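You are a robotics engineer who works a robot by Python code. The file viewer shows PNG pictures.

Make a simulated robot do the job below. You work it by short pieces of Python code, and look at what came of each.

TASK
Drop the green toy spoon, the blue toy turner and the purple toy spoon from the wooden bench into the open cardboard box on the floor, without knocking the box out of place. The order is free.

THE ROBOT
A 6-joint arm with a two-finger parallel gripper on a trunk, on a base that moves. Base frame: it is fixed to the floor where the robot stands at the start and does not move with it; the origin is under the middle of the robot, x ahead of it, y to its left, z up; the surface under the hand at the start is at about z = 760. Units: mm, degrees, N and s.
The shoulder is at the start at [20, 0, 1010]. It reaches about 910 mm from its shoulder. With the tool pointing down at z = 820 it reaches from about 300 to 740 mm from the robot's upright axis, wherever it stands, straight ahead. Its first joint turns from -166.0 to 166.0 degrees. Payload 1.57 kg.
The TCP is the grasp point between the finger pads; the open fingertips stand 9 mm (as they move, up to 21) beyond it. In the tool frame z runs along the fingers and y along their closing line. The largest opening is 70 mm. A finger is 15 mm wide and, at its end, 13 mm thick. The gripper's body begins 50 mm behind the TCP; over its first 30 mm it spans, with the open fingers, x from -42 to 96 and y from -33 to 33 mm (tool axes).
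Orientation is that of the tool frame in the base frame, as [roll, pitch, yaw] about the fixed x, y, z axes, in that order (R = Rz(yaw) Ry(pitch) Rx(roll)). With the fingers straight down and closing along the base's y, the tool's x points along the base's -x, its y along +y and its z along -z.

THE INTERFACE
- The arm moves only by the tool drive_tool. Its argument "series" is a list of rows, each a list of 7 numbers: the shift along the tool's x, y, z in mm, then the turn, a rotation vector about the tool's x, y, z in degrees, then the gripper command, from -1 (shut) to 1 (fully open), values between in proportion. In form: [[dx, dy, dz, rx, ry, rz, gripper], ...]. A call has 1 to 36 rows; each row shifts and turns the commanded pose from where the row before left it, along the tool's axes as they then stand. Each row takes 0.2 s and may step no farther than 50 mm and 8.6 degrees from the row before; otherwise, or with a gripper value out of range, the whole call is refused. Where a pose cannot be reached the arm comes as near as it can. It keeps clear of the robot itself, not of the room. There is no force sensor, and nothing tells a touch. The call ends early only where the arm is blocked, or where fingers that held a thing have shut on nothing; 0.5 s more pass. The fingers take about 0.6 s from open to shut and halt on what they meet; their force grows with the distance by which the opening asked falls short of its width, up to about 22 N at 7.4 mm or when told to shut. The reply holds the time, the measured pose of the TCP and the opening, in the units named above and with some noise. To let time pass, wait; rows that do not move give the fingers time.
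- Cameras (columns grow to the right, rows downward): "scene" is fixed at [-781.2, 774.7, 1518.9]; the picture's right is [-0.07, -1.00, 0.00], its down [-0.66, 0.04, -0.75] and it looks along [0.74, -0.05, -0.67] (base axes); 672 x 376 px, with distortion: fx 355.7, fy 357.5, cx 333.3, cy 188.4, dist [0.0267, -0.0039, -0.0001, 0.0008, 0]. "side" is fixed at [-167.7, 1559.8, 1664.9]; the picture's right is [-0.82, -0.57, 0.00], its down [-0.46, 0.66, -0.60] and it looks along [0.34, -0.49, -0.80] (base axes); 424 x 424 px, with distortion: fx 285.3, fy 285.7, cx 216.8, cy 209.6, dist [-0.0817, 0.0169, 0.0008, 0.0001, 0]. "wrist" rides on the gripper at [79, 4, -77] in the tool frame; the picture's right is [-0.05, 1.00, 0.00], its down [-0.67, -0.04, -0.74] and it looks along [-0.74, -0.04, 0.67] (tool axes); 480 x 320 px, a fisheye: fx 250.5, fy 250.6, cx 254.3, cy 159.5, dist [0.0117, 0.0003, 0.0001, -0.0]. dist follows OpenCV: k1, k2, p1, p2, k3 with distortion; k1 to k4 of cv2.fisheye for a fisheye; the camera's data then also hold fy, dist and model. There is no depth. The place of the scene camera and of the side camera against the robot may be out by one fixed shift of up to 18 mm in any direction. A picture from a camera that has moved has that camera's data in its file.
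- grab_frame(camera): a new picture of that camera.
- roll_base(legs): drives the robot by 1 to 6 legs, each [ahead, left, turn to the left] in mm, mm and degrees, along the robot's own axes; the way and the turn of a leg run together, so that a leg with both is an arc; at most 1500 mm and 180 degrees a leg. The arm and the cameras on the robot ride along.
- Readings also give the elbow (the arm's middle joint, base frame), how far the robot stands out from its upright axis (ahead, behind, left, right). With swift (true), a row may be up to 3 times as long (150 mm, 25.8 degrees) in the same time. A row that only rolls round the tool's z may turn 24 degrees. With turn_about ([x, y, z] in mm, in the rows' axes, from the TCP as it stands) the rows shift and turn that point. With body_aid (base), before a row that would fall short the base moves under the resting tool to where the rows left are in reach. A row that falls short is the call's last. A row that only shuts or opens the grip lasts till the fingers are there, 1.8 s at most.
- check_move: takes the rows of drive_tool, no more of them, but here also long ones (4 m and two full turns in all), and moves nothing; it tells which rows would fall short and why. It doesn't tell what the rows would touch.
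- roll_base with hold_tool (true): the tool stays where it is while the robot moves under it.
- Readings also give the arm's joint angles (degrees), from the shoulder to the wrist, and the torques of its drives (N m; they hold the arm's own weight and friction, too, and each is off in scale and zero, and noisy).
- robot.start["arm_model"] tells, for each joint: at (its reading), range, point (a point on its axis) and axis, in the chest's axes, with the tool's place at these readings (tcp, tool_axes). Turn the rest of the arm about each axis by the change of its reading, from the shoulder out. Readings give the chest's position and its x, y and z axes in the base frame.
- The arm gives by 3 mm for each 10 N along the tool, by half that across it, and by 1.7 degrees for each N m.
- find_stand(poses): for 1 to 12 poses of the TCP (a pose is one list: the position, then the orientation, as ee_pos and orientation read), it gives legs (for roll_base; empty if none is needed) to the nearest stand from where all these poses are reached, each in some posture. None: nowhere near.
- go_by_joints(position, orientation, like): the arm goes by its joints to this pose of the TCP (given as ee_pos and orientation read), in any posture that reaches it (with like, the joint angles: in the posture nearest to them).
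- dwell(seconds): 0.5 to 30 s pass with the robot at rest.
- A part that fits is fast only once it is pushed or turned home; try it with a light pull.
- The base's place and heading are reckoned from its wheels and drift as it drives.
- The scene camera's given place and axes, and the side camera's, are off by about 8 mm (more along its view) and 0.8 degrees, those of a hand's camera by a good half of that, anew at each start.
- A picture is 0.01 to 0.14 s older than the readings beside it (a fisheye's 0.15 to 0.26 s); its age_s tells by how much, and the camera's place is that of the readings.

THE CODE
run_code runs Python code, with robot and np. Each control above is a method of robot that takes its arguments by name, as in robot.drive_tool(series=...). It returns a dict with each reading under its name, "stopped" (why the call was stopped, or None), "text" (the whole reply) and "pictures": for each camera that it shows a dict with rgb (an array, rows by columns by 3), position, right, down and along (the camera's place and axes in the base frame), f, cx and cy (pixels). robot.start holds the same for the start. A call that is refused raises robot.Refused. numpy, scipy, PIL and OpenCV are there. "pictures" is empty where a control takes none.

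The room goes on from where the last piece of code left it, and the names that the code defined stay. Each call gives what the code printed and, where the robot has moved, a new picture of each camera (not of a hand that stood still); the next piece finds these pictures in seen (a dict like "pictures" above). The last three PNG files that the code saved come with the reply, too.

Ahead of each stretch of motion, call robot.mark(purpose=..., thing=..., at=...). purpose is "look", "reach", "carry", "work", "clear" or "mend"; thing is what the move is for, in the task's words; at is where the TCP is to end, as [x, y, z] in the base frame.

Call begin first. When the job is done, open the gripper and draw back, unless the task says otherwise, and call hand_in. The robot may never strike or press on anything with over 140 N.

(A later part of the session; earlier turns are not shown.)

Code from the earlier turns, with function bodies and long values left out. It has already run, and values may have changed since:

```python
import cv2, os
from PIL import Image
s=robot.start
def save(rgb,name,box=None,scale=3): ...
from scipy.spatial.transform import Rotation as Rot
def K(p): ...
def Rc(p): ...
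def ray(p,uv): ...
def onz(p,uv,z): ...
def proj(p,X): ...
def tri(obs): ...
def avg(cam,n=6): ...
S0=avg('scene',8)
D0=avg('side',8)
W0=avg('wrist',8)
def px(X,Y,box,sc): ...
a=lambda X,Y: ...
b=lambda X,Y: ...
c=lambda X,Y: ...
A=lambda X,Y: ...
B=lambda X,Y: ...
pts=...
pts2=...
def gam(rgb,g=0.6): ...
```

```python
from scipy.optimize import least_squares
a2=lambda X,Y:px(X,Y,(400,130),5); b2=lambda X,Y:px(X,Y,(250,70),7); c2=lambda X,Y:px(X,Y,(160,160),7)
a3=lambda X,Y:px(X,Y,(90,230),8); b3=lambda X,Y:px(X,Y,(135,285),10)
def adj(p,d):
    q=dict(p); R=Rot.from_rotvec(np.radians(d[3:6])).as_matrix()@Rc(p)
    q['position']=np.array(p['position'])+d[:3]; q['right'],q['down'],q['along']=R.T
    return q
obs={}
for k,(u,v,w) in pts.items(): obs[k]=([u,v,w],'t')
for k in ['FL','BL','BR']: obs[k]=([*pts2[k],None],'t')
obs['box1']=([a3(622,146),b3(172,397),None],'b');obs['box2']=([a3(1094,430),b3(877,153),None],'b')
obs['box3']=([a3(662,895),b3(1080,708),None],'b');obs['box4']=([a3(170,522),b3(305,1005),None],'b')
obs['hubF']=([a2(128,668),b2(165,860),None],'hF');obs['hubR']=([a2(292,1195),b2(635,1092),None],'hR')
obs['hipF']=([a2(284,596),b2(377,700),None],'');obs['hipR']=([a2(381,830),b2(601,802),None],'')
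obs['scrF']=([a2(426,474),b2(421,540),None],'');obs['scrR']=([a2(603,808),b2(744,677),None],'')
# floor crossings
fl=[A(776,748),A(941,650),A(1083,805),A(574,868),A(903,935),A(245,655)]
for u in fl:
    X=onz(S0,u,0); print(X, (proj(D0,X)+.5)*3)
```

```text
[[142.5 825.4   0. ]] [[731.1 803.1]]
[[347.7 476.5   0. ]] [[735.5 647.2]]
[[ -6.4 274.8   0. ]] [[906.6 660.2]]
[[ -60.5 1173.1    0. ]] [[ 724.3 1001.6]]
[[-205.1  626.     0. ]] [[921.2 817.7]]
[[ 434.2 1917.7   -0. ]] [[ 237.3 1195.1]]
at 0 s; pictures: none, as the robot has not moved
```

```python
obs['f1']=([A(776,748),B(737,797),None],'f')
obs['f2']=([a2(161,960),b2(375,1036),None],'f')
obs['f3']=([a3(1118,937),b3(1075,461),None],'f')
obs['f4']=([A(903,935),B(925,811),None],'f')
obs['f5']=([a3(67,258),B(243,1183),None],'f')
keys=list(obs); cams0=[S0,D0,W0]
X0=np.array([tri([(cams0[i],u) for i,u in enumerate(obs[k][0]) if u is not None])[0] for k in keys])
def res(x):
    cs=[adj(cams0[i],x[6*i:6*i+6]) for i in range(3)]
    zt,zb=x[18:20]; X=x[20:].reshape(-1,3); r=[]
    for i,(sp,sr) in enumerate([(12,.6),(12,.6),(3,.35)]): r+=list(x[6*i:6*i+3]/sp)+list(x[6*i+3:6*i+6]/sr)
    r.append((zt-760)/6)
    for k,P in zip(keys,X):
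        for i,u in enumerate(obs[k][0]):
            if u is not None: r+=list((proj(cs[i],P)[0]-u)/.5)
        t=obs[k][1]
        if t=='t': r.append((P[2]-zt-(0 if k in('FL','BL','BR','corner') else 3))/1.5)
        if t=='b': r.append((P[2]-zb)/2)
        if t=='f': r.append(P[2]/.5)
        if t=='hF': r+=[(P[1]-283)/4,(P[0]+P[2]-362)/8]
        if t=='hR': r+=[(P[1]-283)/4,(P[0]-P[2]+326)/8]
    return np.array(r)
sol=least_squares(res,np.r_[np.zeros(18),760,240,X0.ravel()],loss='soft_l1',x_scale='jac')
x=sol.x; print(np.round(x[:18].reshape(3,6),2).tolist(),x[18:20],sol.cost,len(sol.fun))
PX=dict(zip(keys,x[20:].reshape(-1,3)))
for k in keys: print(k,PX[k])
dS,dD=x[:6],x[6:12]
S1,D1,W1=[adj(cams0[i],x[6*i:6*i+6]) for i in range(3)]
print('right leg foot',onz(D1,[b2(166,700),b2(198,712)],0))
print('left leg foot',onz(S1,c2(528,950),0),'box foot',onz(S1,[c2(543,1075),a3(805,1108)],0))
print('shelf corner',tri([(S1,a2(378,452)),(D1,b2(192,566))]))
print('knee',tri([(S1,a2(248,508)),(D1,b2(240,655))]))
print('mast',tri([(S1,a2(675,280)),(D1,b2(785,275))]))
print('deck FL',tri([(S1,a2(497,128)),(D1,b2(532,215))]))
print('bottle nozzle',tri([(S1,A(1034,123)),(D1,B(733,176)),(W1,B(1378,710))]))
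print('bottle head back',tri([(S1,A(1090,119)),(D1,B(747,157)),(W1,B(1220,765))]))
print('bottle base',onz(S1,[a(445,415),a(480,438),a(600,438),a(692,415)],760),onz(W1,[c(265,925),c(450,872),c(590,882)],760))
print('stoves',onz(W1,[c(1045,1000),c(1110,855),c(1205,700),c(1260,545)],765))
```

```text
[[4.21, 9.56, -6.83, 0.3, -0.05, -0.4], [-1.86, 8.01, -4.15, 0.6, -0.27, -0.19], [2.4, 12.86, 0.11, 0.63, -0.2, 0.09]] [761.4 239.8] 25.745746354363956 177
g_bowl [404.5 273.2 764.8]
g_end [338.  248.8 763.4]
p_bowl [332.5 497.3 765.9]
p_end [262.4 495.3 763.2]
b_head [455.4 435.9 763.9]
b_end [517.6 468.7 764.2]
cloth1 [518.2 165.4 764.1]
cloth2 [325.5 136.  764.1]
cloth3 [355.7 -57.5 764.5]
corner [323.8 -71.3 762.1]
FL [ 148.6 1252.2  761.7]
BL [ 734.3 1329.   762.1]
BR [908.5   1.7 761.2]
box1 [ 304.6 1464.6  240.2]
box2 [  94.  1170.4  240.6]
box3 [-131.2 1329.7  239.1]
box4 [  82.1 1625.8  239.3]
hubF [254.7 267.8  75.2]
hubR [-246.1  278.8   91.1]
hipF [112.4 220.8 354.1]
hipR [-102.8  223.   356.1]
scrF [140.5 121.8 460.8]
scrR [-159.1  123.1  462.1]
f1 [143.6 835.9   0. ]
f2 [ -7.9 293.4   0. ]
f3 [ -53.6 1183.9   -0. ]
f4 [-202.9  640.2   -0. ]
f5 [ 447.3 1924.1   -0. ]
right leg foot [[391.2  -5.7   0. ]
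 [352.   -9.7   0. ]]
left leg foot [[ 191.5 1193.     0. ]] box foot [[  98.2 1170.8    0. ]
 [-128.4 1329.5    0. ]]
shelf corner (array([391.6,  -0.7, 209.2]), [array([-0.1,  0.1]), array([-0. , -0.1])])
knee (array([255.8, 191.4, 301.9]), [array([ 0.5, -0.8]), array([0.1, 0.6])])
mast (array([-59.8, 167.2, 842.5]), [array([0., 0.]), array([-0., -0.])])
deck FL (array([119.6, 183.2, 823.4]), [array([ 0.9, -1.5]), array([-0.1,  1.1])])
bottle nozzle (array([ 499.9,  400.3, 1024.9]), [array([ 1. , -0.1]), array([-0.6,  0.2]), array([ 1.5, -0.2])])
bottle head back (array([ 520.1,  316.5, 1022.4]), [array([-0.2, -0.7]), array([ 0.1, -0.6]), array([-0.3, -3.5])])
bottle base [[523.9 397.2 760. ]
 [504.2 386.9 760. ]
 [499.9 337.8 760. ]
 [514.9 295.2 760. ]] [[511.4 306.5 760. ]
 [495.3 350.8 760. ]
 [497.4 390.5 760. ]]
stoves [[528.4 558.4 765. ]
 [477.1 554.5 765. ]
 [426.1 562.6 765. ]
 [380.2 557.7 765. ]]
at 0 s; pictures: none, as the robot has not moved
```

```python
save(gam(S0['rgb']),'a.png',(480,0,580,80),12)
save(gam(D0['rgb']),'b.png',(285,0,355,60),16)
save(gam(W0['rgb']),'c.png',(100,100,410,270),5)
```

```text
at 0 s; pictures: a.png, b.png, c.png
```

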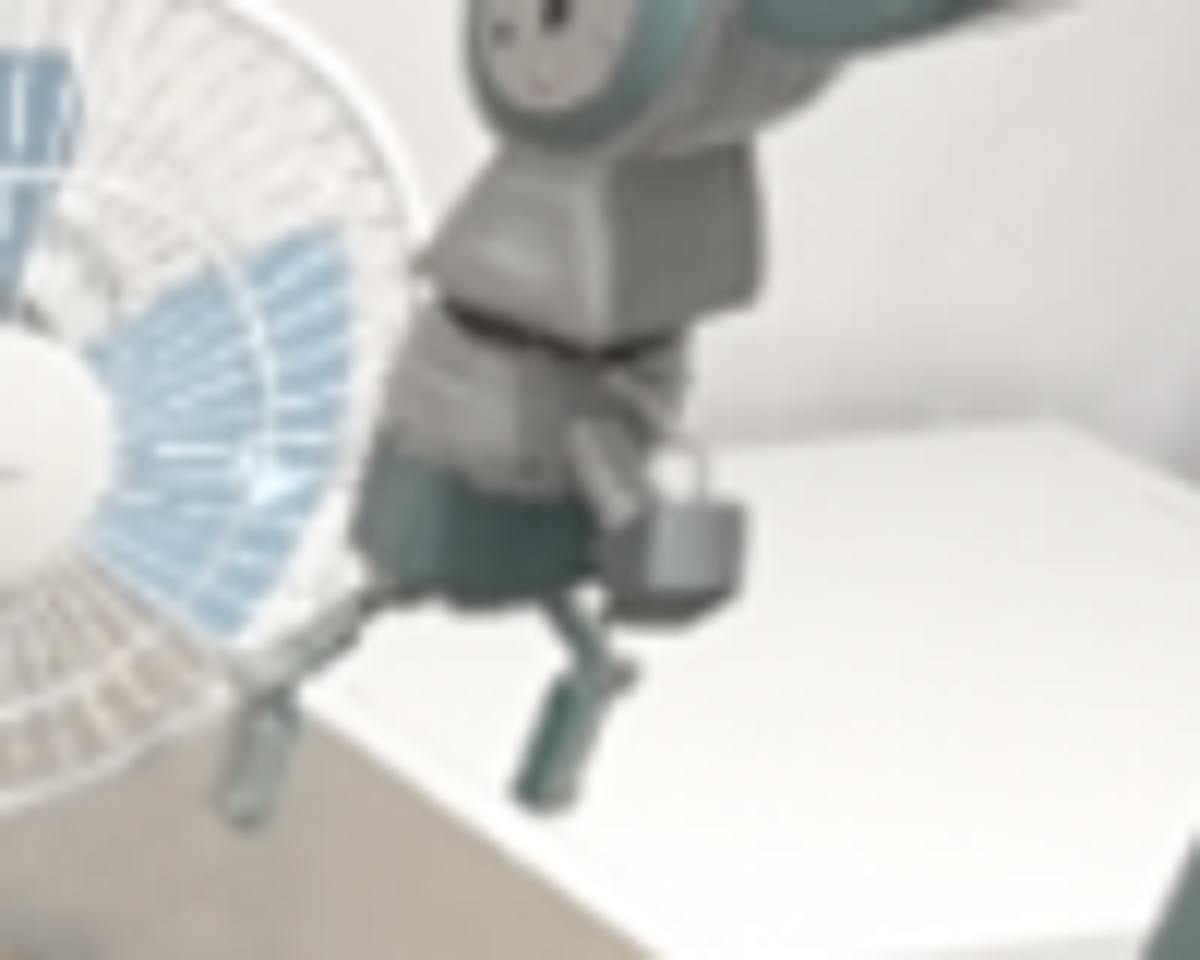

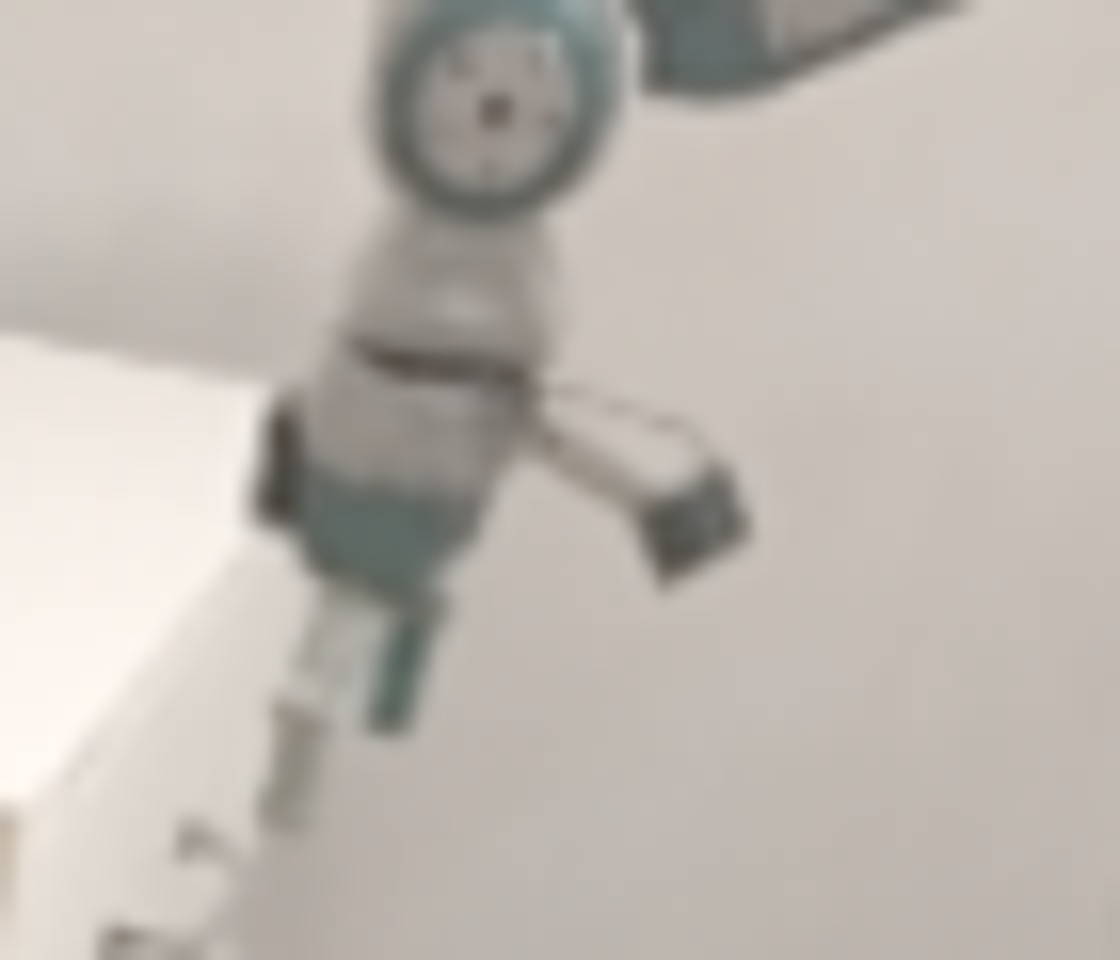

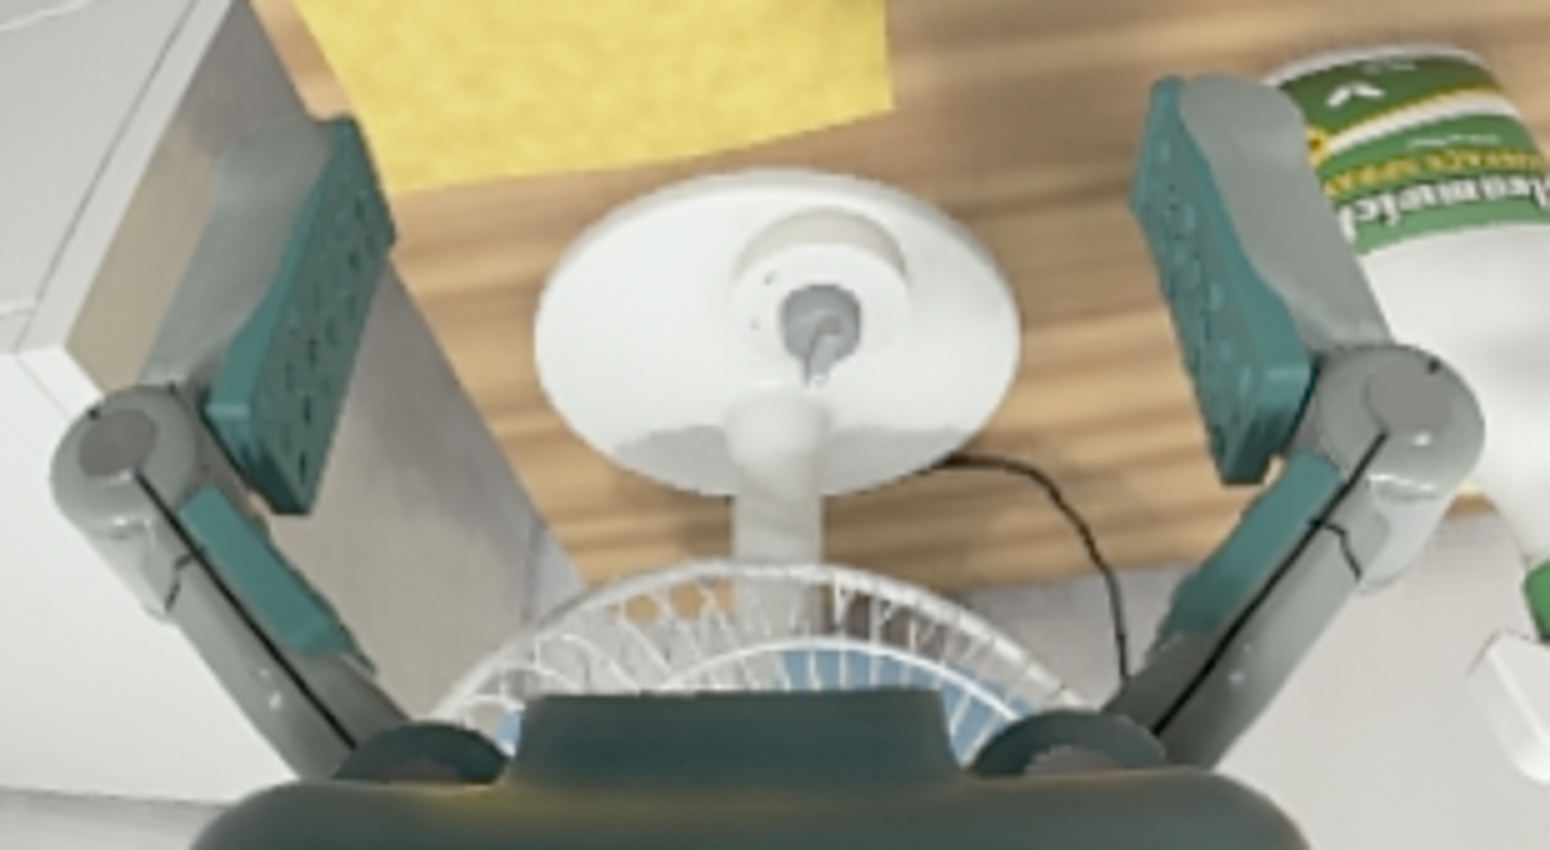

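```python
def Rof(o): return Rot.from_euler('xyz',o,degrees=True).as_matrix()
R0=Rof(s['orientation']); p0=np.array(s['ee_pos'])
np.set_printoptions(precision=3)
print(R0.T@(W0['position']-p0), (R0.T@Rc(W0)).T)
np.set_printoptions(precision=1)
c4=lambda X,Y:px(X,Y,(100,100),5)
for nm,t,u in [('L near',(7.5,-35,9),c4(354,117)),('L far',(-7.5,-35,9),c4(397,240)),('R near',(7.5,35,9),c4(1153,78)),('R far',(-7.5,35,9),c4(1130,205))]:
    print(nm,proj(W0,p0+R0@np.array(t)),u)
a4=lambda X,Y:px(X,Y,(480,0),12); b4=lambda X,Y:px(X,Y,(285,0),16)
for u,v in [(a4(245,822),b4(280,828)),(a4(542,806),b4(388,730)),(a4(552,12),b4(494,108)),(a4(680,560),b4(695,525))]:
    X,e=tri([(S1,u),(D1,v)]); print(X,R0.T@(X-p0),e)
```

```text
[ 79.865   2.465 -77.144] [[-0.053  0.999  0.001]
 [-0.669 -0.035 -0.743]
 [-0.742 -0.04   0.669]]
L near [[182.3 128.7]] [170.3 122.9]
L far [[189.7 151.1]] [178.9 147.5]
R near [[333.9 122.9]] [330.1 115.1]
R far [[328.9 146. ]] [325.5 140.5]
[ 305.2  167.9 1025.5] [ 2.  49.1 10. ] [array([-0.1,  0.2]), array([ 0. , -0.2])]
[ 304.3   87.4 1027.1] [  2.9 -31.4   8.6] [array([-0. ,  0.1]), array([ 0. , -0.1])]
[ 287.7  166.6 1226.5] [  19.1   47.5 -191. ] [array([-0. ,  0.1]), array([ 0. , -0.1])]
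[ 213.3  134.5 1126.1] [ 93.7  15.6 -90.6] [array([-0.2,  0.3]), array([ 0. , -0.3])]
at 0 s; pictures: none, as the robot has not moved
```

```python
from scipy.interpolate import PchipInterpolator, CubicSpline
from scipy.spatial.transform import Slerp, RotationSpline
Rdown=np.diag([-1.,1,-1])
def Rt(yaw,lean=0):
    # lean>0: fingers point outward (along heading yaw), wrist back
    return Rot.from_euler('z',yaw,degrees=True).as_matrix()@Rot.from_euler('y',-lean,degrees=True).as_matrix()@Rdown
G=lambda mm: float(np.clip(mm/35.-1,-1,1))
last=s
def pose(r=None):
    r=r or last
    return np.array(r['ee_pos'],float),Rof(r['orientation'])
def plan(wps,g0,g1,start=None,vmax=44,wmax=7.5,ramp=2.5,gspan=(0,.8),nmin=2):
    p,R=start or pose()
    Ps=np.array([p]+[w[0] for w in wps],float); Rs=Rot.from_matrix([R]+[w[1] for w in wps])
    d=[max(np.linalg.norm(Ps[i+1]-Ps[i])/vmax,np.degrees((Rs[i].inv()*Rs[i+1]).magnitude())/wmax,1e-3) for i in range(len(wps))]
    t=np.r_[0,np.cumsum(d)]
    fp=PchipInterpolator(t,Ps); fr=Slerp(t,Rs)
    tt=np.linspace(0,t[-1],600); PP=fp(tt); RR=fr(tt)
    ds=np.maximum(np.linalg.norm(np.diff(PP,axis=0),axis=1)/vmax,np.degrees((RR[:-1].inv()*RR[1:]).magnitude())/wmax)
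    L=np.r_[0,np.cumsum(ds+1e-9)]
    n=nmin
    while True:
        k=np.arange(n); v=np.minimum(1,np.minimum(k+.8,n-1-k+.8)/ramp)
        if v.sum()>=L[-1]: break
        n+=1
    u=np.r_[0,np.cumsum(v)]/v.sum()
    tk=np.clip(np.interp(u*L[-1],L,tt),0,t[-1]); Pk=fp(tk); Rk=fr(tk)
    rows=[]
    for i in range(n):
        f=np.clip(((i+1)/n-gspan[0])/(gspan[1]-gspan[0]),0,1)
        rows.append([*map(float,Rk[i].inv().apply(Pk[i+1]-Pk[i])),*map(float,np.degrees((Rk[i].inv()*Rk[i+1]).as_rotvec())),float(g0+(g1-g0)*f)])
    return rows,Pk,Rk
log=[s]
def run(rows):
    global last
    for i in range(0,len(rows),36):
        last=robot.drive_tool(series=rows[i:i+36]); log.append(last)
        if last['stopped']: break
    print(last['text']); return last
tgt=np.array([356,246,850.])
rows,Pk,Rk=plan([(tgt,Rt(20))],1,G(32))
print(len(rows)); ck=robot.check_move(series=rows); print(ck['text'])
robot.mark(purpose='reach',thing='green toy spoon',at=[356,246,782])
run(rows)
W2=avg('wrist',8); r2=last
save(W2['rgb'],'a.png',None,3)
```

```text
8
every row is in reach
t: 2.7
ee_pos: [354.9, 245.2, 852.9]
orientation: [-180.0, -0.3, -160.1]
finger_gap: 31.6
joint angles: [-36.0, 24.5, 0.0, 121.9, 0.3, 33.7, 15.8]
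joint torques: [0.17, -15.57, 0.07, -6.11, -0.12, 0.14, -0.04]
elbow: [168.1, 109.6, 1324.7]
joints allow a turn about the tool's z of: [150.0, -190.0]
robot x, y, heading: [-3.4, -3.5, 0.3]
stands out: [417.0, 326.0, 304.0, 285.0]
chest position: [1.0, 1.0, 1008.9]
chest axes: [[1.0, 0.0, -0.001], [0.0, 1.0, -0.0017], [0.001, 0.0017, 1.0]]
at 3 s; pictures: scene, wrist, side, a.png
```

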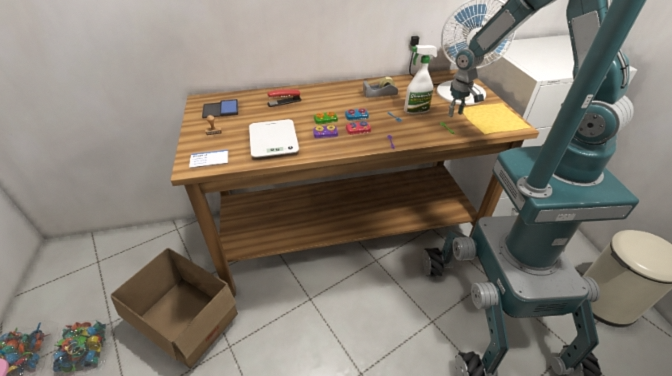

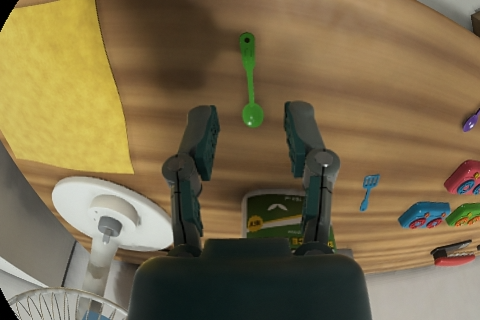

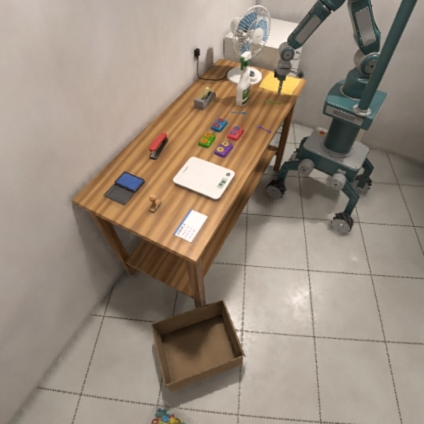

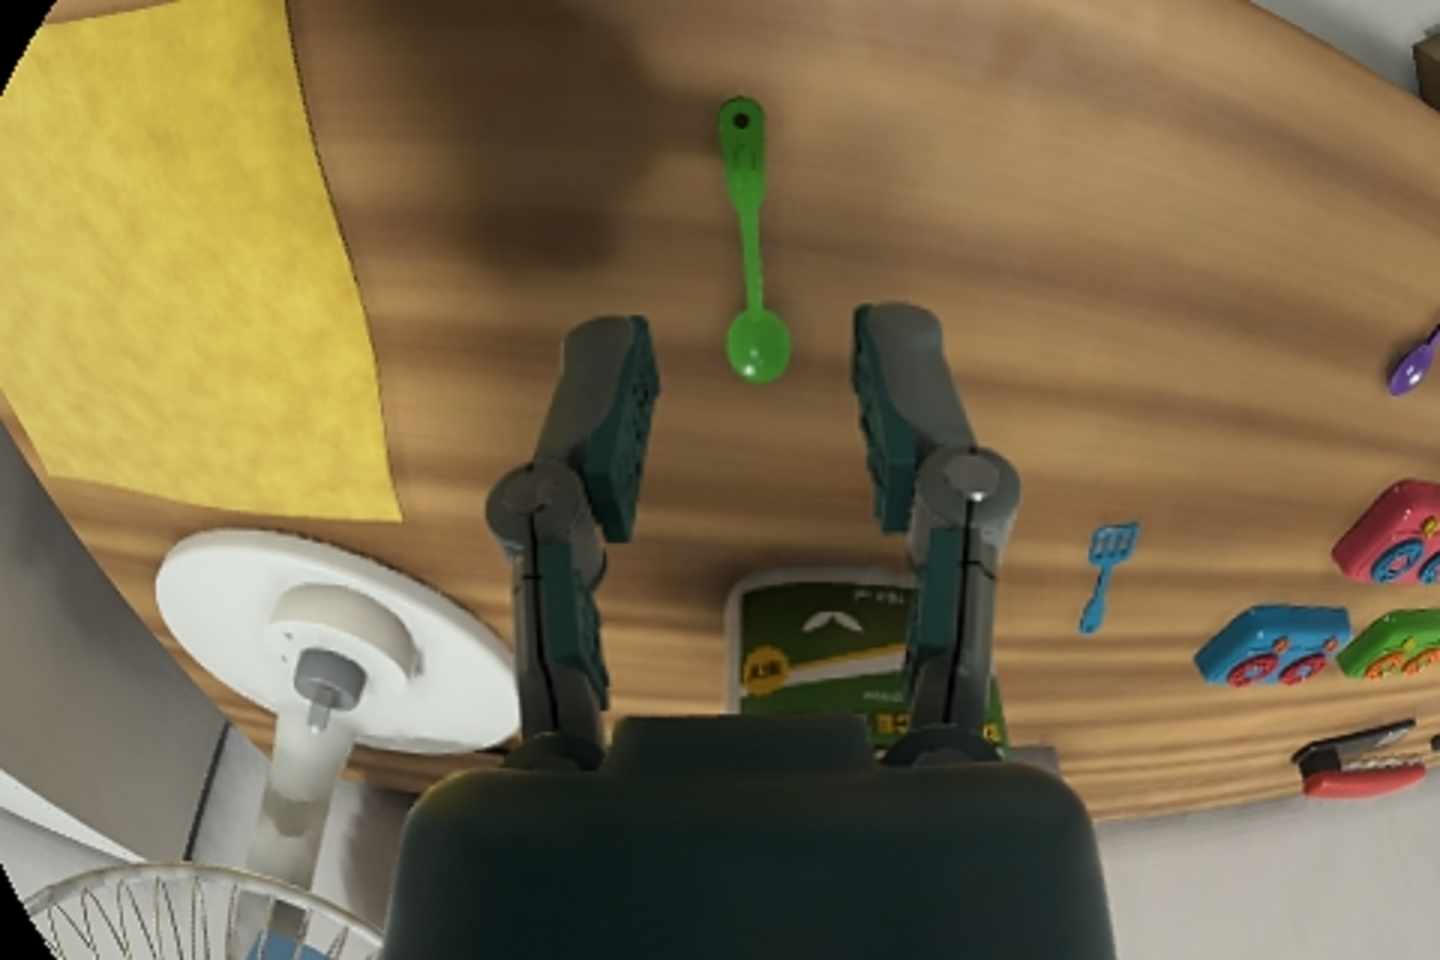

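```python
save(gam(W2['rgb']),'a.png',(150,85,350,260),7)
save(gam(W2['rgb']),'b.png',(210,20,290,135),10)
def ortho(p,z,x0,x1,y0,y1,st=1.):
    xs=np.arange(x0,x1,st);ys=np.arange(y0,y1,st)
    XX,YY=np.meshgrid(xs,ys,indexing='ij')
    uv=proj(p,np.c_[XX.ravel(),YY.ravel(),np.full(XX.size,z)]).reshape(*XX.shape,2).astype(np.float32)
    return np.clip(cv2.remap(np.asarray(p['rgb']).astype(np.float32),uv[...,0],uv[...,1],cv2.INTER_CUBIC),0,255)
o0=ortho(W0,760,240,600,60,620,.5);o2=ortho(W2,760,240,600,60,620,.5)
save(np.vstack([o0,o2]),'c.png',None,1)
R2=Rof(r2['orientation']); p2=np.array(r2['ee_pos'])
np.set_printoptions(precision=3)
print(R2.T@(W2['position']-p2), (R2.T@Rc(W2)).T)
np.set_printoptions(precision=1)
```

```text
[ 80.156   2.388 -77.481] [[-0.054  0.999 -0.   ]
 [-0.665 -0.036 -0.746]
 [-0.745 -0.04   0.666]]
at 3 s; pictures: a.png, b.png, c.png
```

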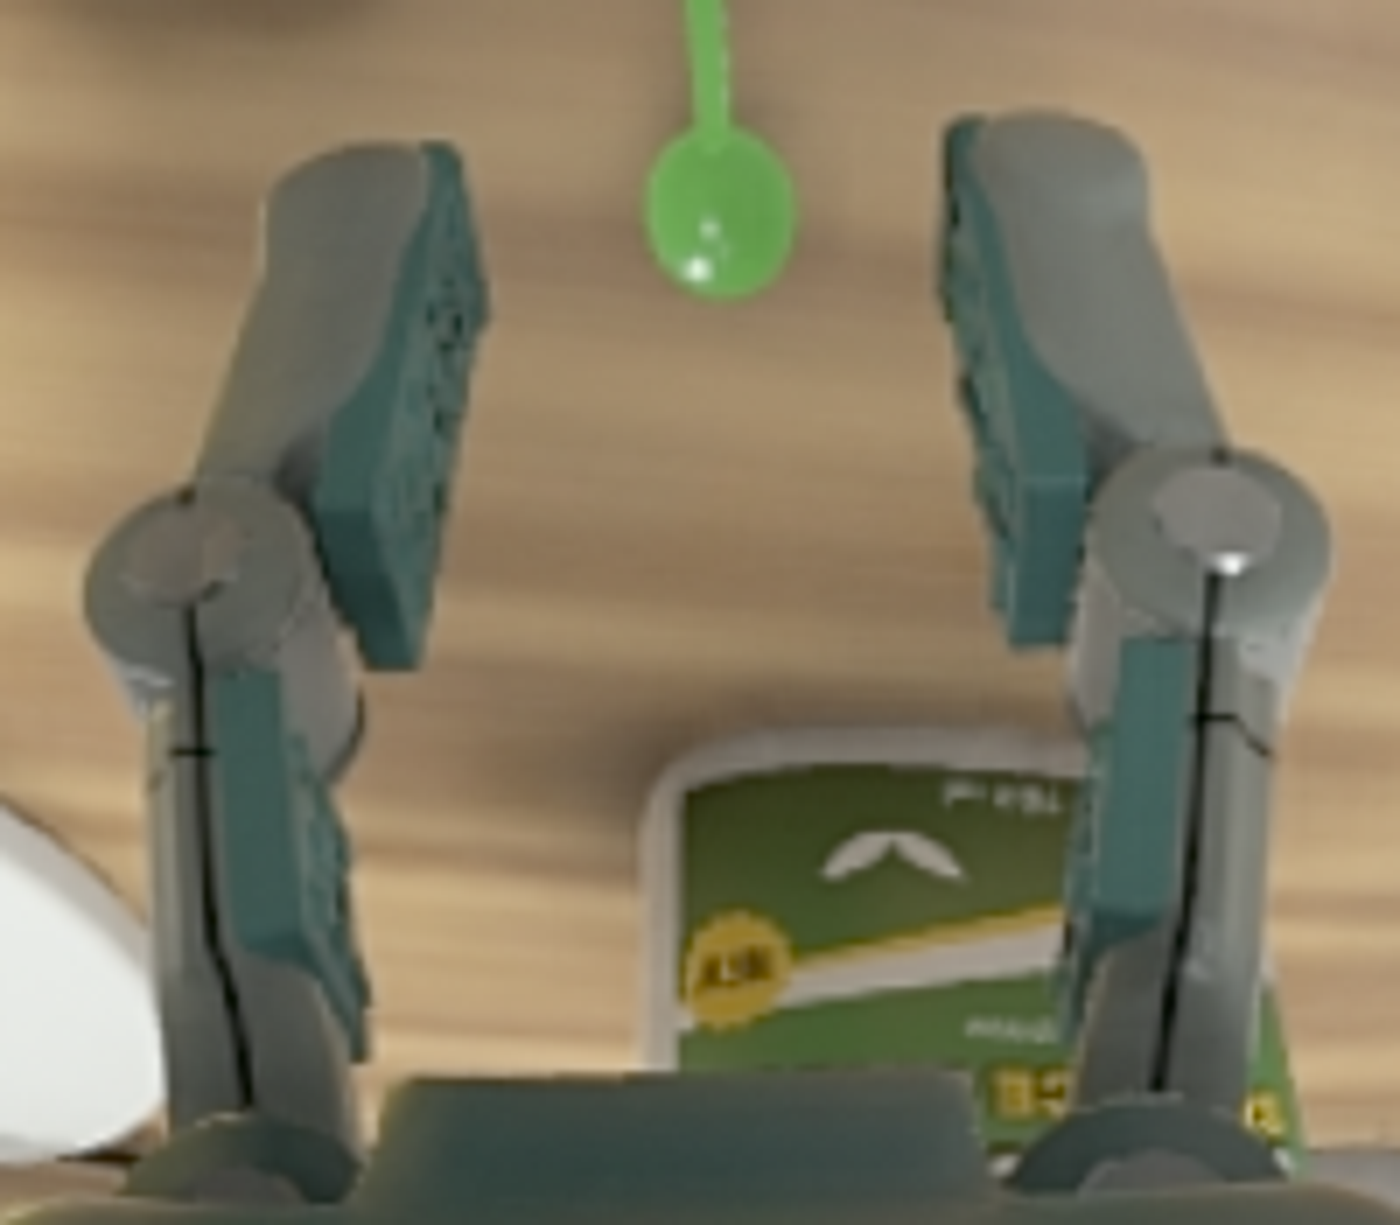

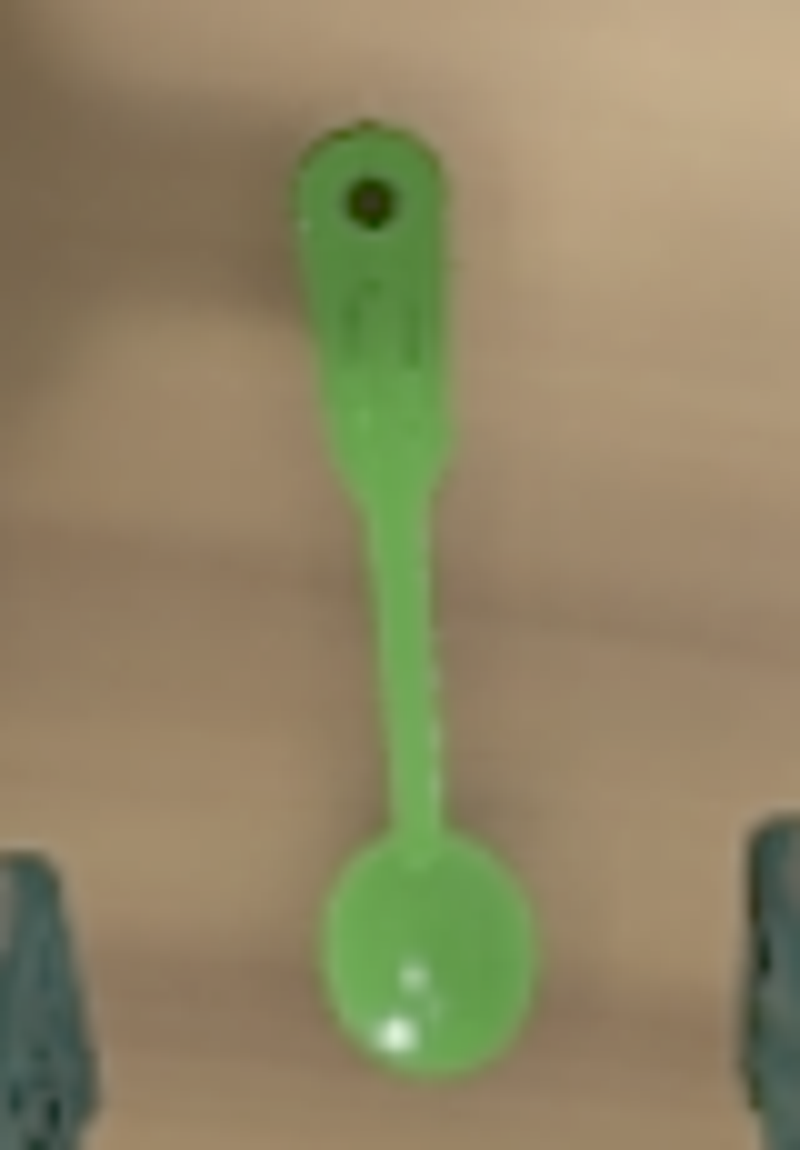

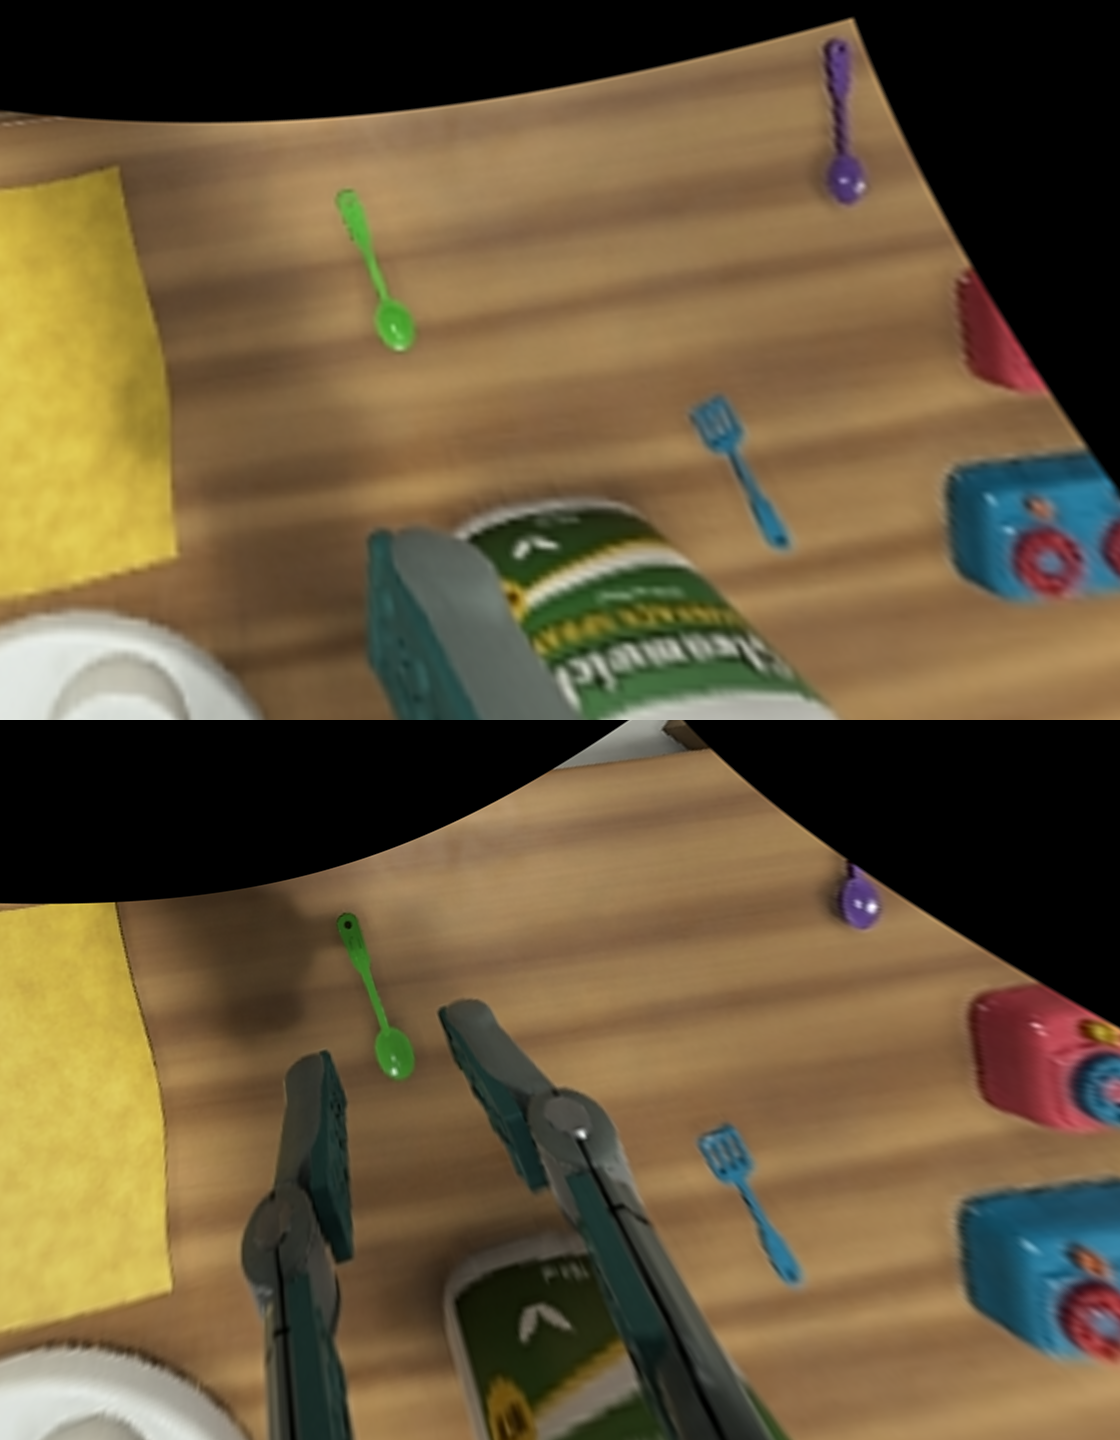

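```python
am=s['arm_model']
def fk(r):
    q=np.array(r['joint angles'])-np.array(am['at']); R=np.eye(3); t=np.zeros(3); J=[]
    for i in range(7):
        ax=np.array(am['axis'][i]); pt=np.array(am['point'][i]); J.append(R@pt+t)
        if np.linalg.norm(ax)<.5: continue
        Ri=Rot.from_rotvec(ax/np.linalg.norm(ax)*np.radians(q[i])).as_matrix()
        t=R@(pt-Ri@pt)+t; R=R@Ri
    C=np.array(r['chest axes']).T; c0=np.array(r['chest position'])
    return C@(R@np.array(am['tcp'])+t)+c0, C@R@np.array(am['tool_axes']).T, np.array(J)@C.T+c0
for r in (s,r2):
    p,R,_=fk(r); print(p,np.round(Rot.from_matrix(R).as_euler('xyz',degrees=True),2).tolist(),r['ee_pos'],r['orientation'])
def tile(items,sc=16,h=14):
    out=[]
    for p,(u,v) in items:
        u0,v0=int(round(u))-h,int(round(v))-h
        im=Image.fromarray(gam(p['rgb']).astype(np.uint8)).crop((u0,v0,u0+2*h,v0+2*h)).resize((2*h*sc,2*h*sc),Image.BICUBIC)
        im=np.array(im); cv2.drawMarker(im,(int((u-u0+.5)*sc),int((v-v0+.5)*sc)),(255,0,0),cv2.MARKER_CROSS,12,1); out.append(im)
    while len(out)%4: out.append(out[0]*0)
    return np.vstack([np.hstack(out[i:i+4]) for i in range(0,len(out),4)])
a5=lambda X,Y:px(X,Y,(150,85),7); b5=lambda X,Y:px(X,Y,(210,20),10)
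F0={'tn':(c4(354,117),c4(1153,78)),'tf':(c4(397,240),c4(1130,205)),'bn':(c4(247,412),c4(1270,372)),'bf':(c4(308,513),c4(1226,484)),'j':(c4(117,445),c4(1408,402))}
F2={'tn':(a5(458,142),a5(946,120)),'tf':(a5(491,315),a5(937,290)),'bn':(a5(370,510),a5(1027,478)),'bf':(a5(420,668),a5(1010,646)),'j':(a5(186,556),a5(1218,518))}
save(tile([(W0,F0[k][i]) for k in('tn','tf','bn','bf') for i in(0,1)]+[(W2,F2[k][i]) for k in('tn','tf','bn','bf') for i in(0,1)],sc=14,h=12),'a.png',None,1)
M={'ghole':(c(141,227),b5(372,202)),'gbowl':(c(216,520),b5(430,953)),'gneck':(c(202,462),b5(417,828)),'cloth':(B(836,364),B(402,520)),
'bhead':(c(802,757),B(1114,543)),'bhole':(c(822,948),B(1089,625)),'pbowl':(c(1168,332),B(1411,370)),'leaf':(c(410,938),a5(892,838)),'knob':(c(1183,915),B(1281,647))}
save(tile([(p,u) for k in M for p,u in zip((W0,W2),M[k])],sc=12,h=14),'b.png',None,1)
```

```text
[ 306.8  117.6 1037.4] [-179.96, -0.09, -179.99] [307.2, 118.8, 1035.6] [-179.9, 0.1, 180.0]
[355.1 243.8 855.4] [179.9, -0.17, -160.04] [354.9, 245.2, 852.9] [-180.0, -0.3, -160.1]
at 3 s; pictures: a.png, b.png
```

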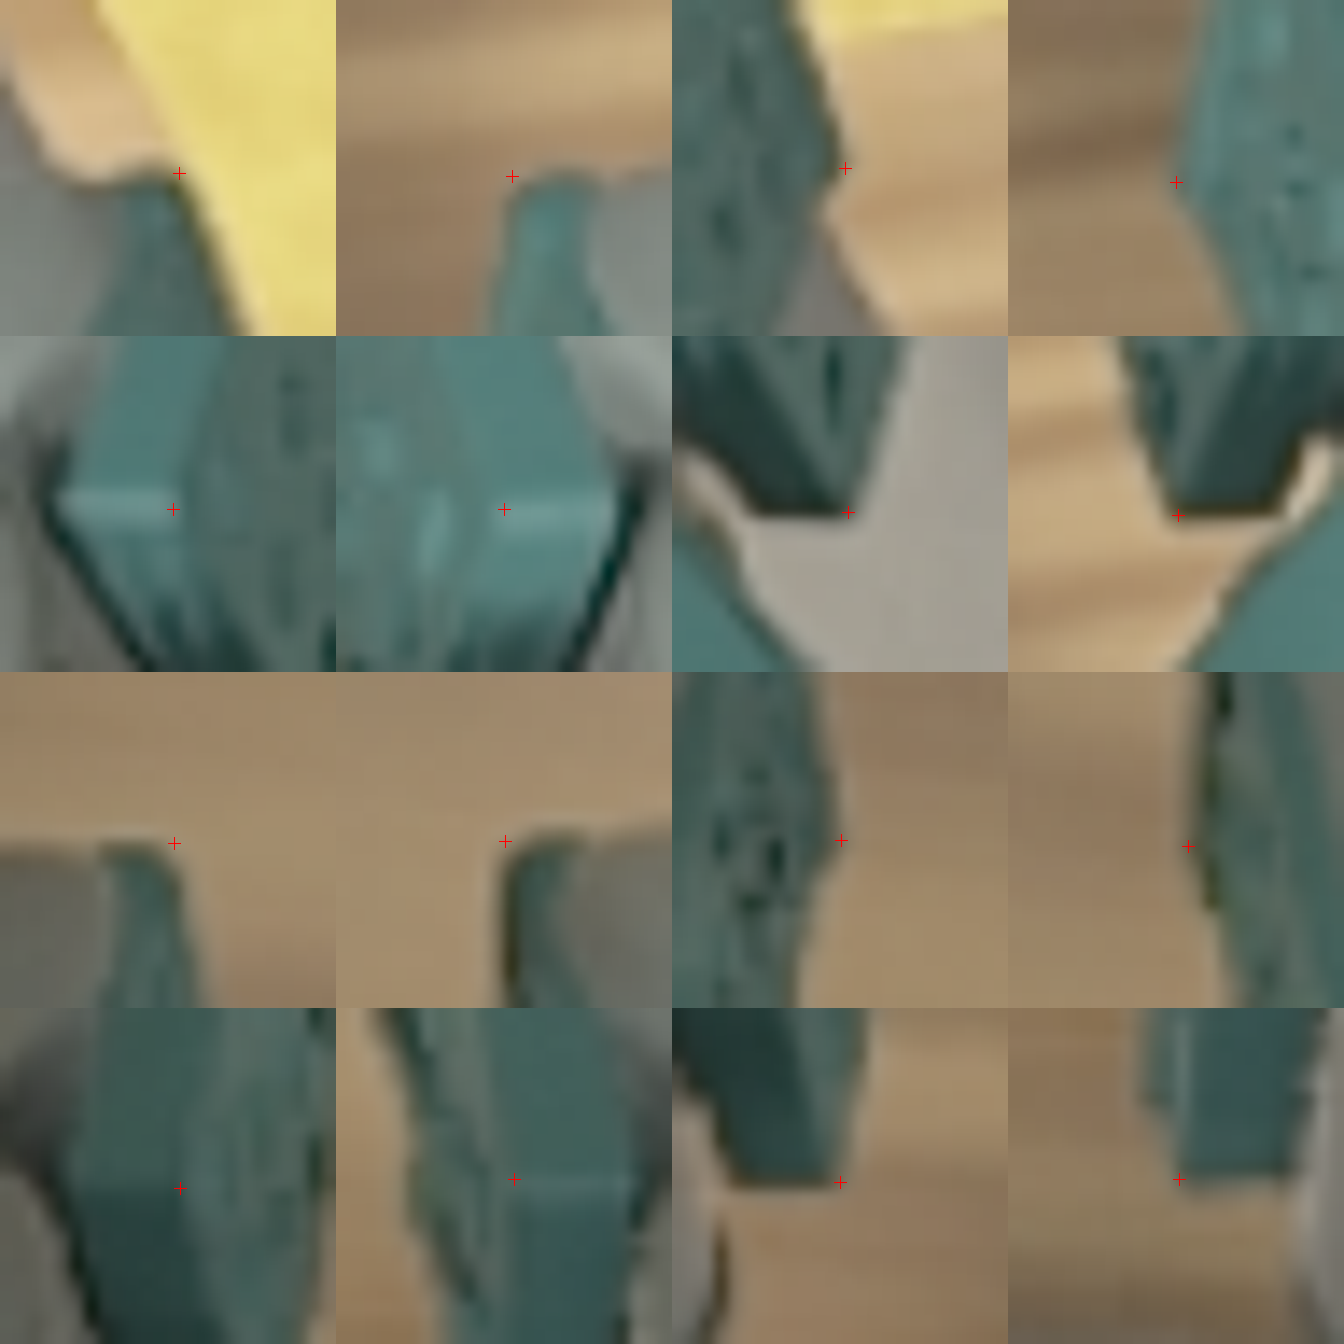

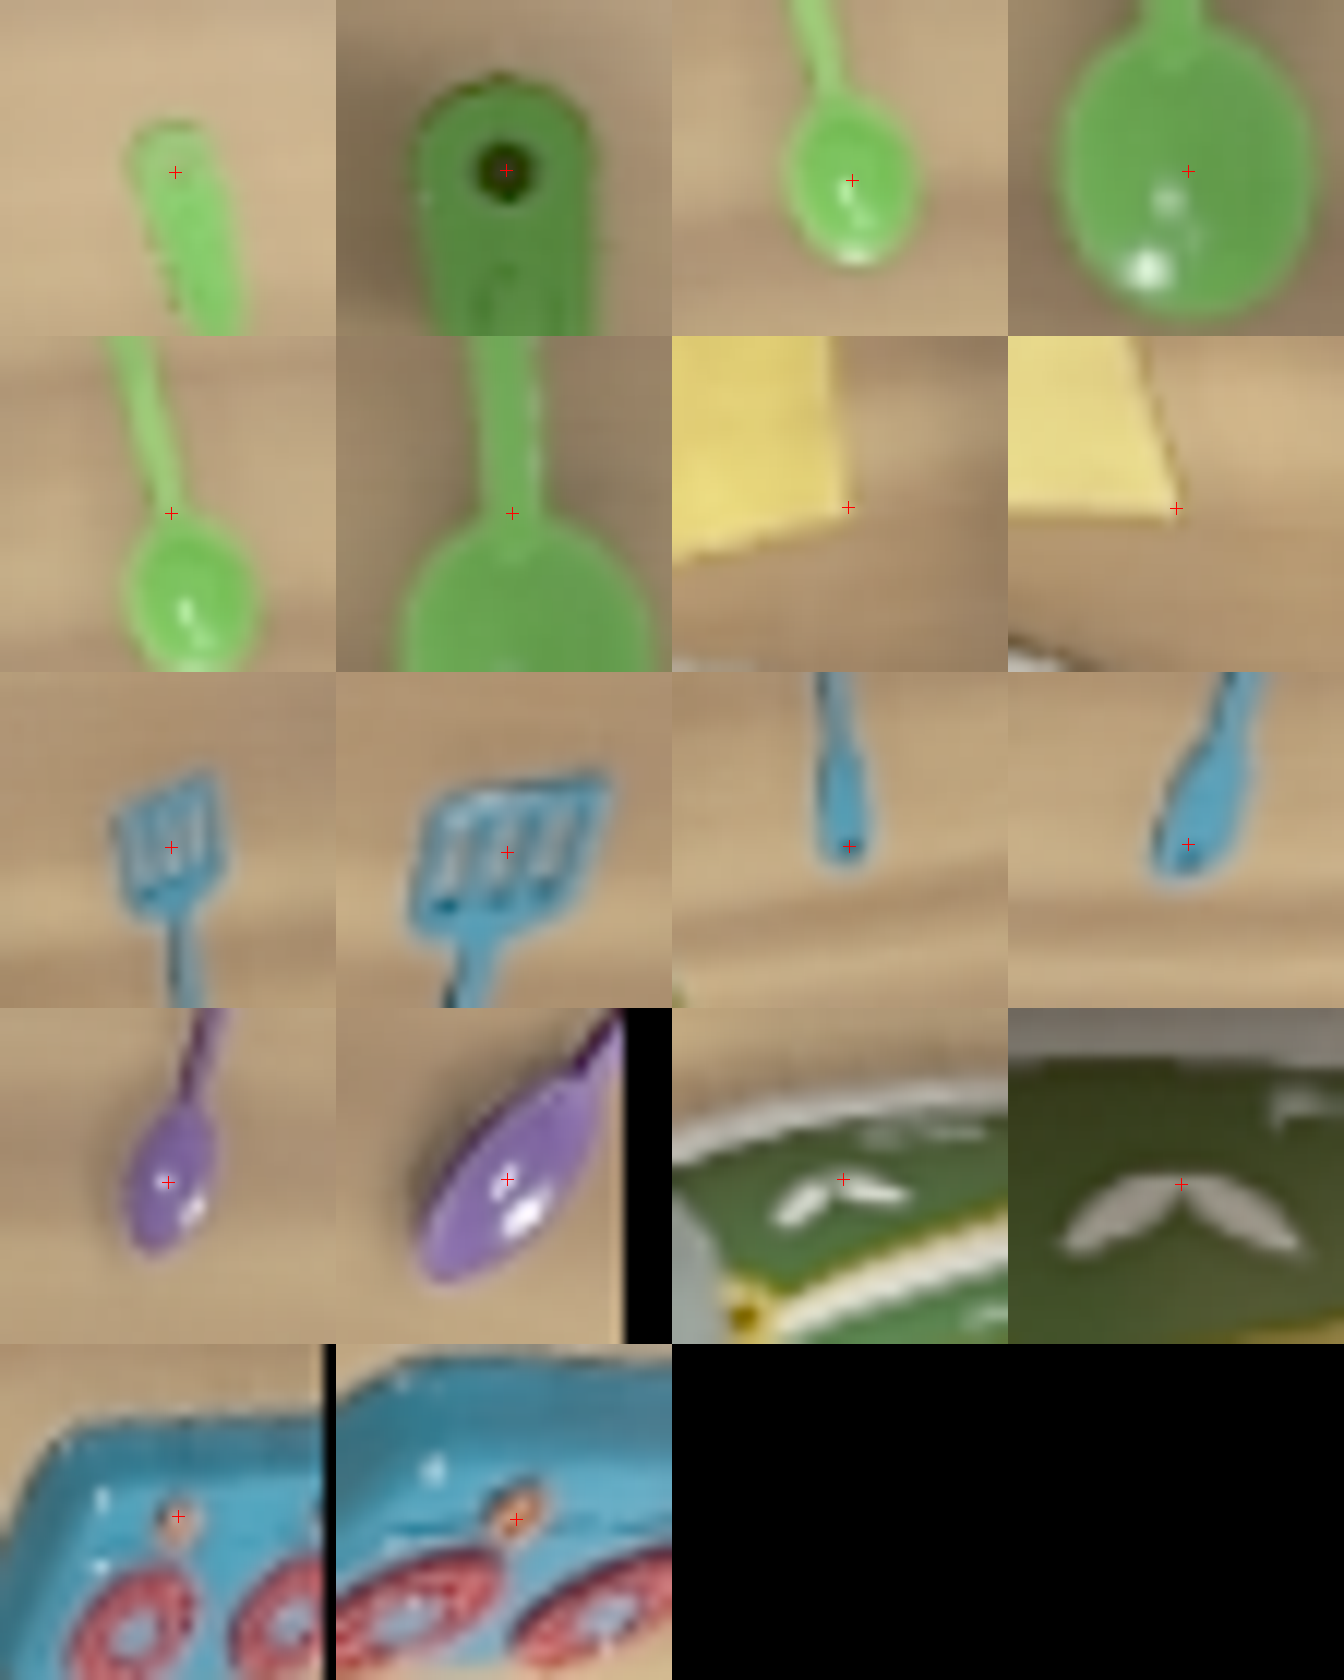

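```python
M['bhole']=(M['bhole'][0],M['bhole'][1]+[0,.9]); M['leaf']=(M['leaf'][0]+[-.6,.2],M['leaf'][1]); M['cloth']=(M['cloth'][0]+[.2,.3],M['cloth'][1]+[.4,.6]); M['knob']=(M['knob'][0]+[0,.2],M['knob'][1]+[0,-.4])
Rct0=Rot.from_matrix([R0.T@Rc(W0),R2.T@Rc(W2)]).mean().as_matrix(); pct0=np.array([79.5,3.2,-77.2])
def wcam(p,R,m,rgb=None):
    q=dict(W0); q['rgb']=rgb
    q['position']=p+R@(pct0+m[:3]); q['right'],q['down'],q['along']=(R@Rot.from_rotvec(np.radians(m[3:6])).as_matrix()@Rct0).T
    return q
def bestR(r,W):
    return Rot.from_matrix([Rof(r['orientation']),fk(r)[1],Rc(W)@Rct0.T]).mean().as_matrix()
def solve(views,tracks,fing,verbose=True,zc={}):
    ks=list(tracks); nv=len(views); nf=len(fing)
    base=[(np.array(r['ee_pos']),bestR(r,W)) for r,W in views]
    X0=np.array([tri([(wcam(*base[i],np.zeros(6)),u) for i,u in tracks[k].items()])[0] for k in ks])
    # mount6, finger params: wt,wb,len,ot,ob,jx,jy,jz ; per opening: dgap, tipz
    x0=np.r_[np.zeros(6),6.5,7,28,1,1,9,9,-30,np.ravel([[0,z] for g,z,sz,F in fing]),np.zeros(6*nv),X0.ravel()]
    def un(x):
        m=x[:6];fp=x[6:14];fo=x[14:14+2*nf].reshape(-1,2);dv=x[14+2*nf:14+2*nf+6*nv].reshape(-1,6);X=x[14+2*nf+6*nv:].reshape(-1,3)
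        cs=[wcam(base[i][0]+dv[i,:3],Rot.from_rotvec(np.radians(dv[i,3:])).as_matrix()@base[i][1],m,views[i][1]['rgb']) for i in range(nv)]
        return m,fp,fo,dv,X,cs
    def rs(x):
        m,fp,fo,dv,X,cs=un(x); r=list(m[:3]/3)+list(m[3:]/.4)+list((dv[:,:3]/.4).ravel())+list((dv[:,3:]/.1).ravel())
        ct=wcam(np.zeros(3),np.eye(3),m); wt,wb,ln,ot,ob,jx,jy,jz=fp
        for (g,z,sz,F),(dg,tz) in zip(fing,fo):
            r+=[dg/.3,(tz-z)/sz]; h=(g+dg)/2
            Q={'tn':(wt,h+ot,tz),'tf':(-wt,h+ot,tz),'bn':(wb,h+ob,tz-ln),'bf':(-wb,h+ob,tz-ln),'j':(jx,h+jy,tz+jz)}
            for k in F:
                for sg,u in zip((-1,1),F[k]): r+=list((proj(ct,np.array(Q[k])*[1,sg,1])[0]-u)/.5)
        for k,P in zip(ks,X):
            for i,u in tracks[k].items(): r+=list((proj(cs[i],P)[0]-u)/.35)
        return np.array(r)
    so=least_squares(rs,x0,loss='soft_l1',x_scale='jac'); sd=np.sqrt(np.diag(np.linalg.inv(so.jac.T@so.jac)))
    m,fp,fo,dv,X,cs=un(so.x)
    if verbose:
        print('cost',so.cost,len(so.fun)-len(x0)); print('mount',np.round(m,2).tolist(),np.round(sd[:6],2).tolist()); print('fing',fp,fo.ravel()); print(np.round(dv,2).tolist())
        for k,P,e in zip(ks,X,sd[-X.size:].reshape(-1,3)): print(k,P,e)
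    return m,cs,dict(zip(ks,X))
tracks={k:{0:v[0],1:v[1]} for k,v in M.items()}
fing=[(69.3,9,.4,F0),(31.6,19.6,2,F2)]
mount,cs,XP=solve([(s,W0),(r2,W2)],tracks,fing)
```

```text
cost 10.405375340300472 41
mount [-6.24, 1.66, 2.98, -0.49, 0.14, -0.11] [1.02, 0.38, 1.25, 0.13, 0.24, 0.17]
fing [  7.5   6.9  31.9   0.2   1.6   7.9  10.9 -35.8] [ 0.1  9.  -0.1 19.9]
[[-0.06, 0.09, 0.03, 0.01, 0.01, 0.01], [0.06, -0.09, -0.03, 0.01, 0.0, -0.0]]
ghole [345.5 239.4 759.7] [1.8 0.8 3.7]
gbowl [405.8 261.6 762.4] [2.6 1.  3.4]
gneck [393.1 256.7 763.7] [2.8 1.1 4. ]
cloth [520.4 155.  760.9] [2.5 1.1 2.3]
bhead [457.3 425.3 759.4] [2.9 3.3 3.4]
bhole [513.3 453.8 761.8] [3.3 3.3 3.2]
pbowl [333.2 483.  765.7] [1.6 4.1 3.3]
leaf [492.7 314.6 786.8] [2.7 1.4 2.3]
knob [482.8 557.8 781.4] [3.3 5.1 3.3]
at 3 s; pictures: none, as the robot has not moved
```

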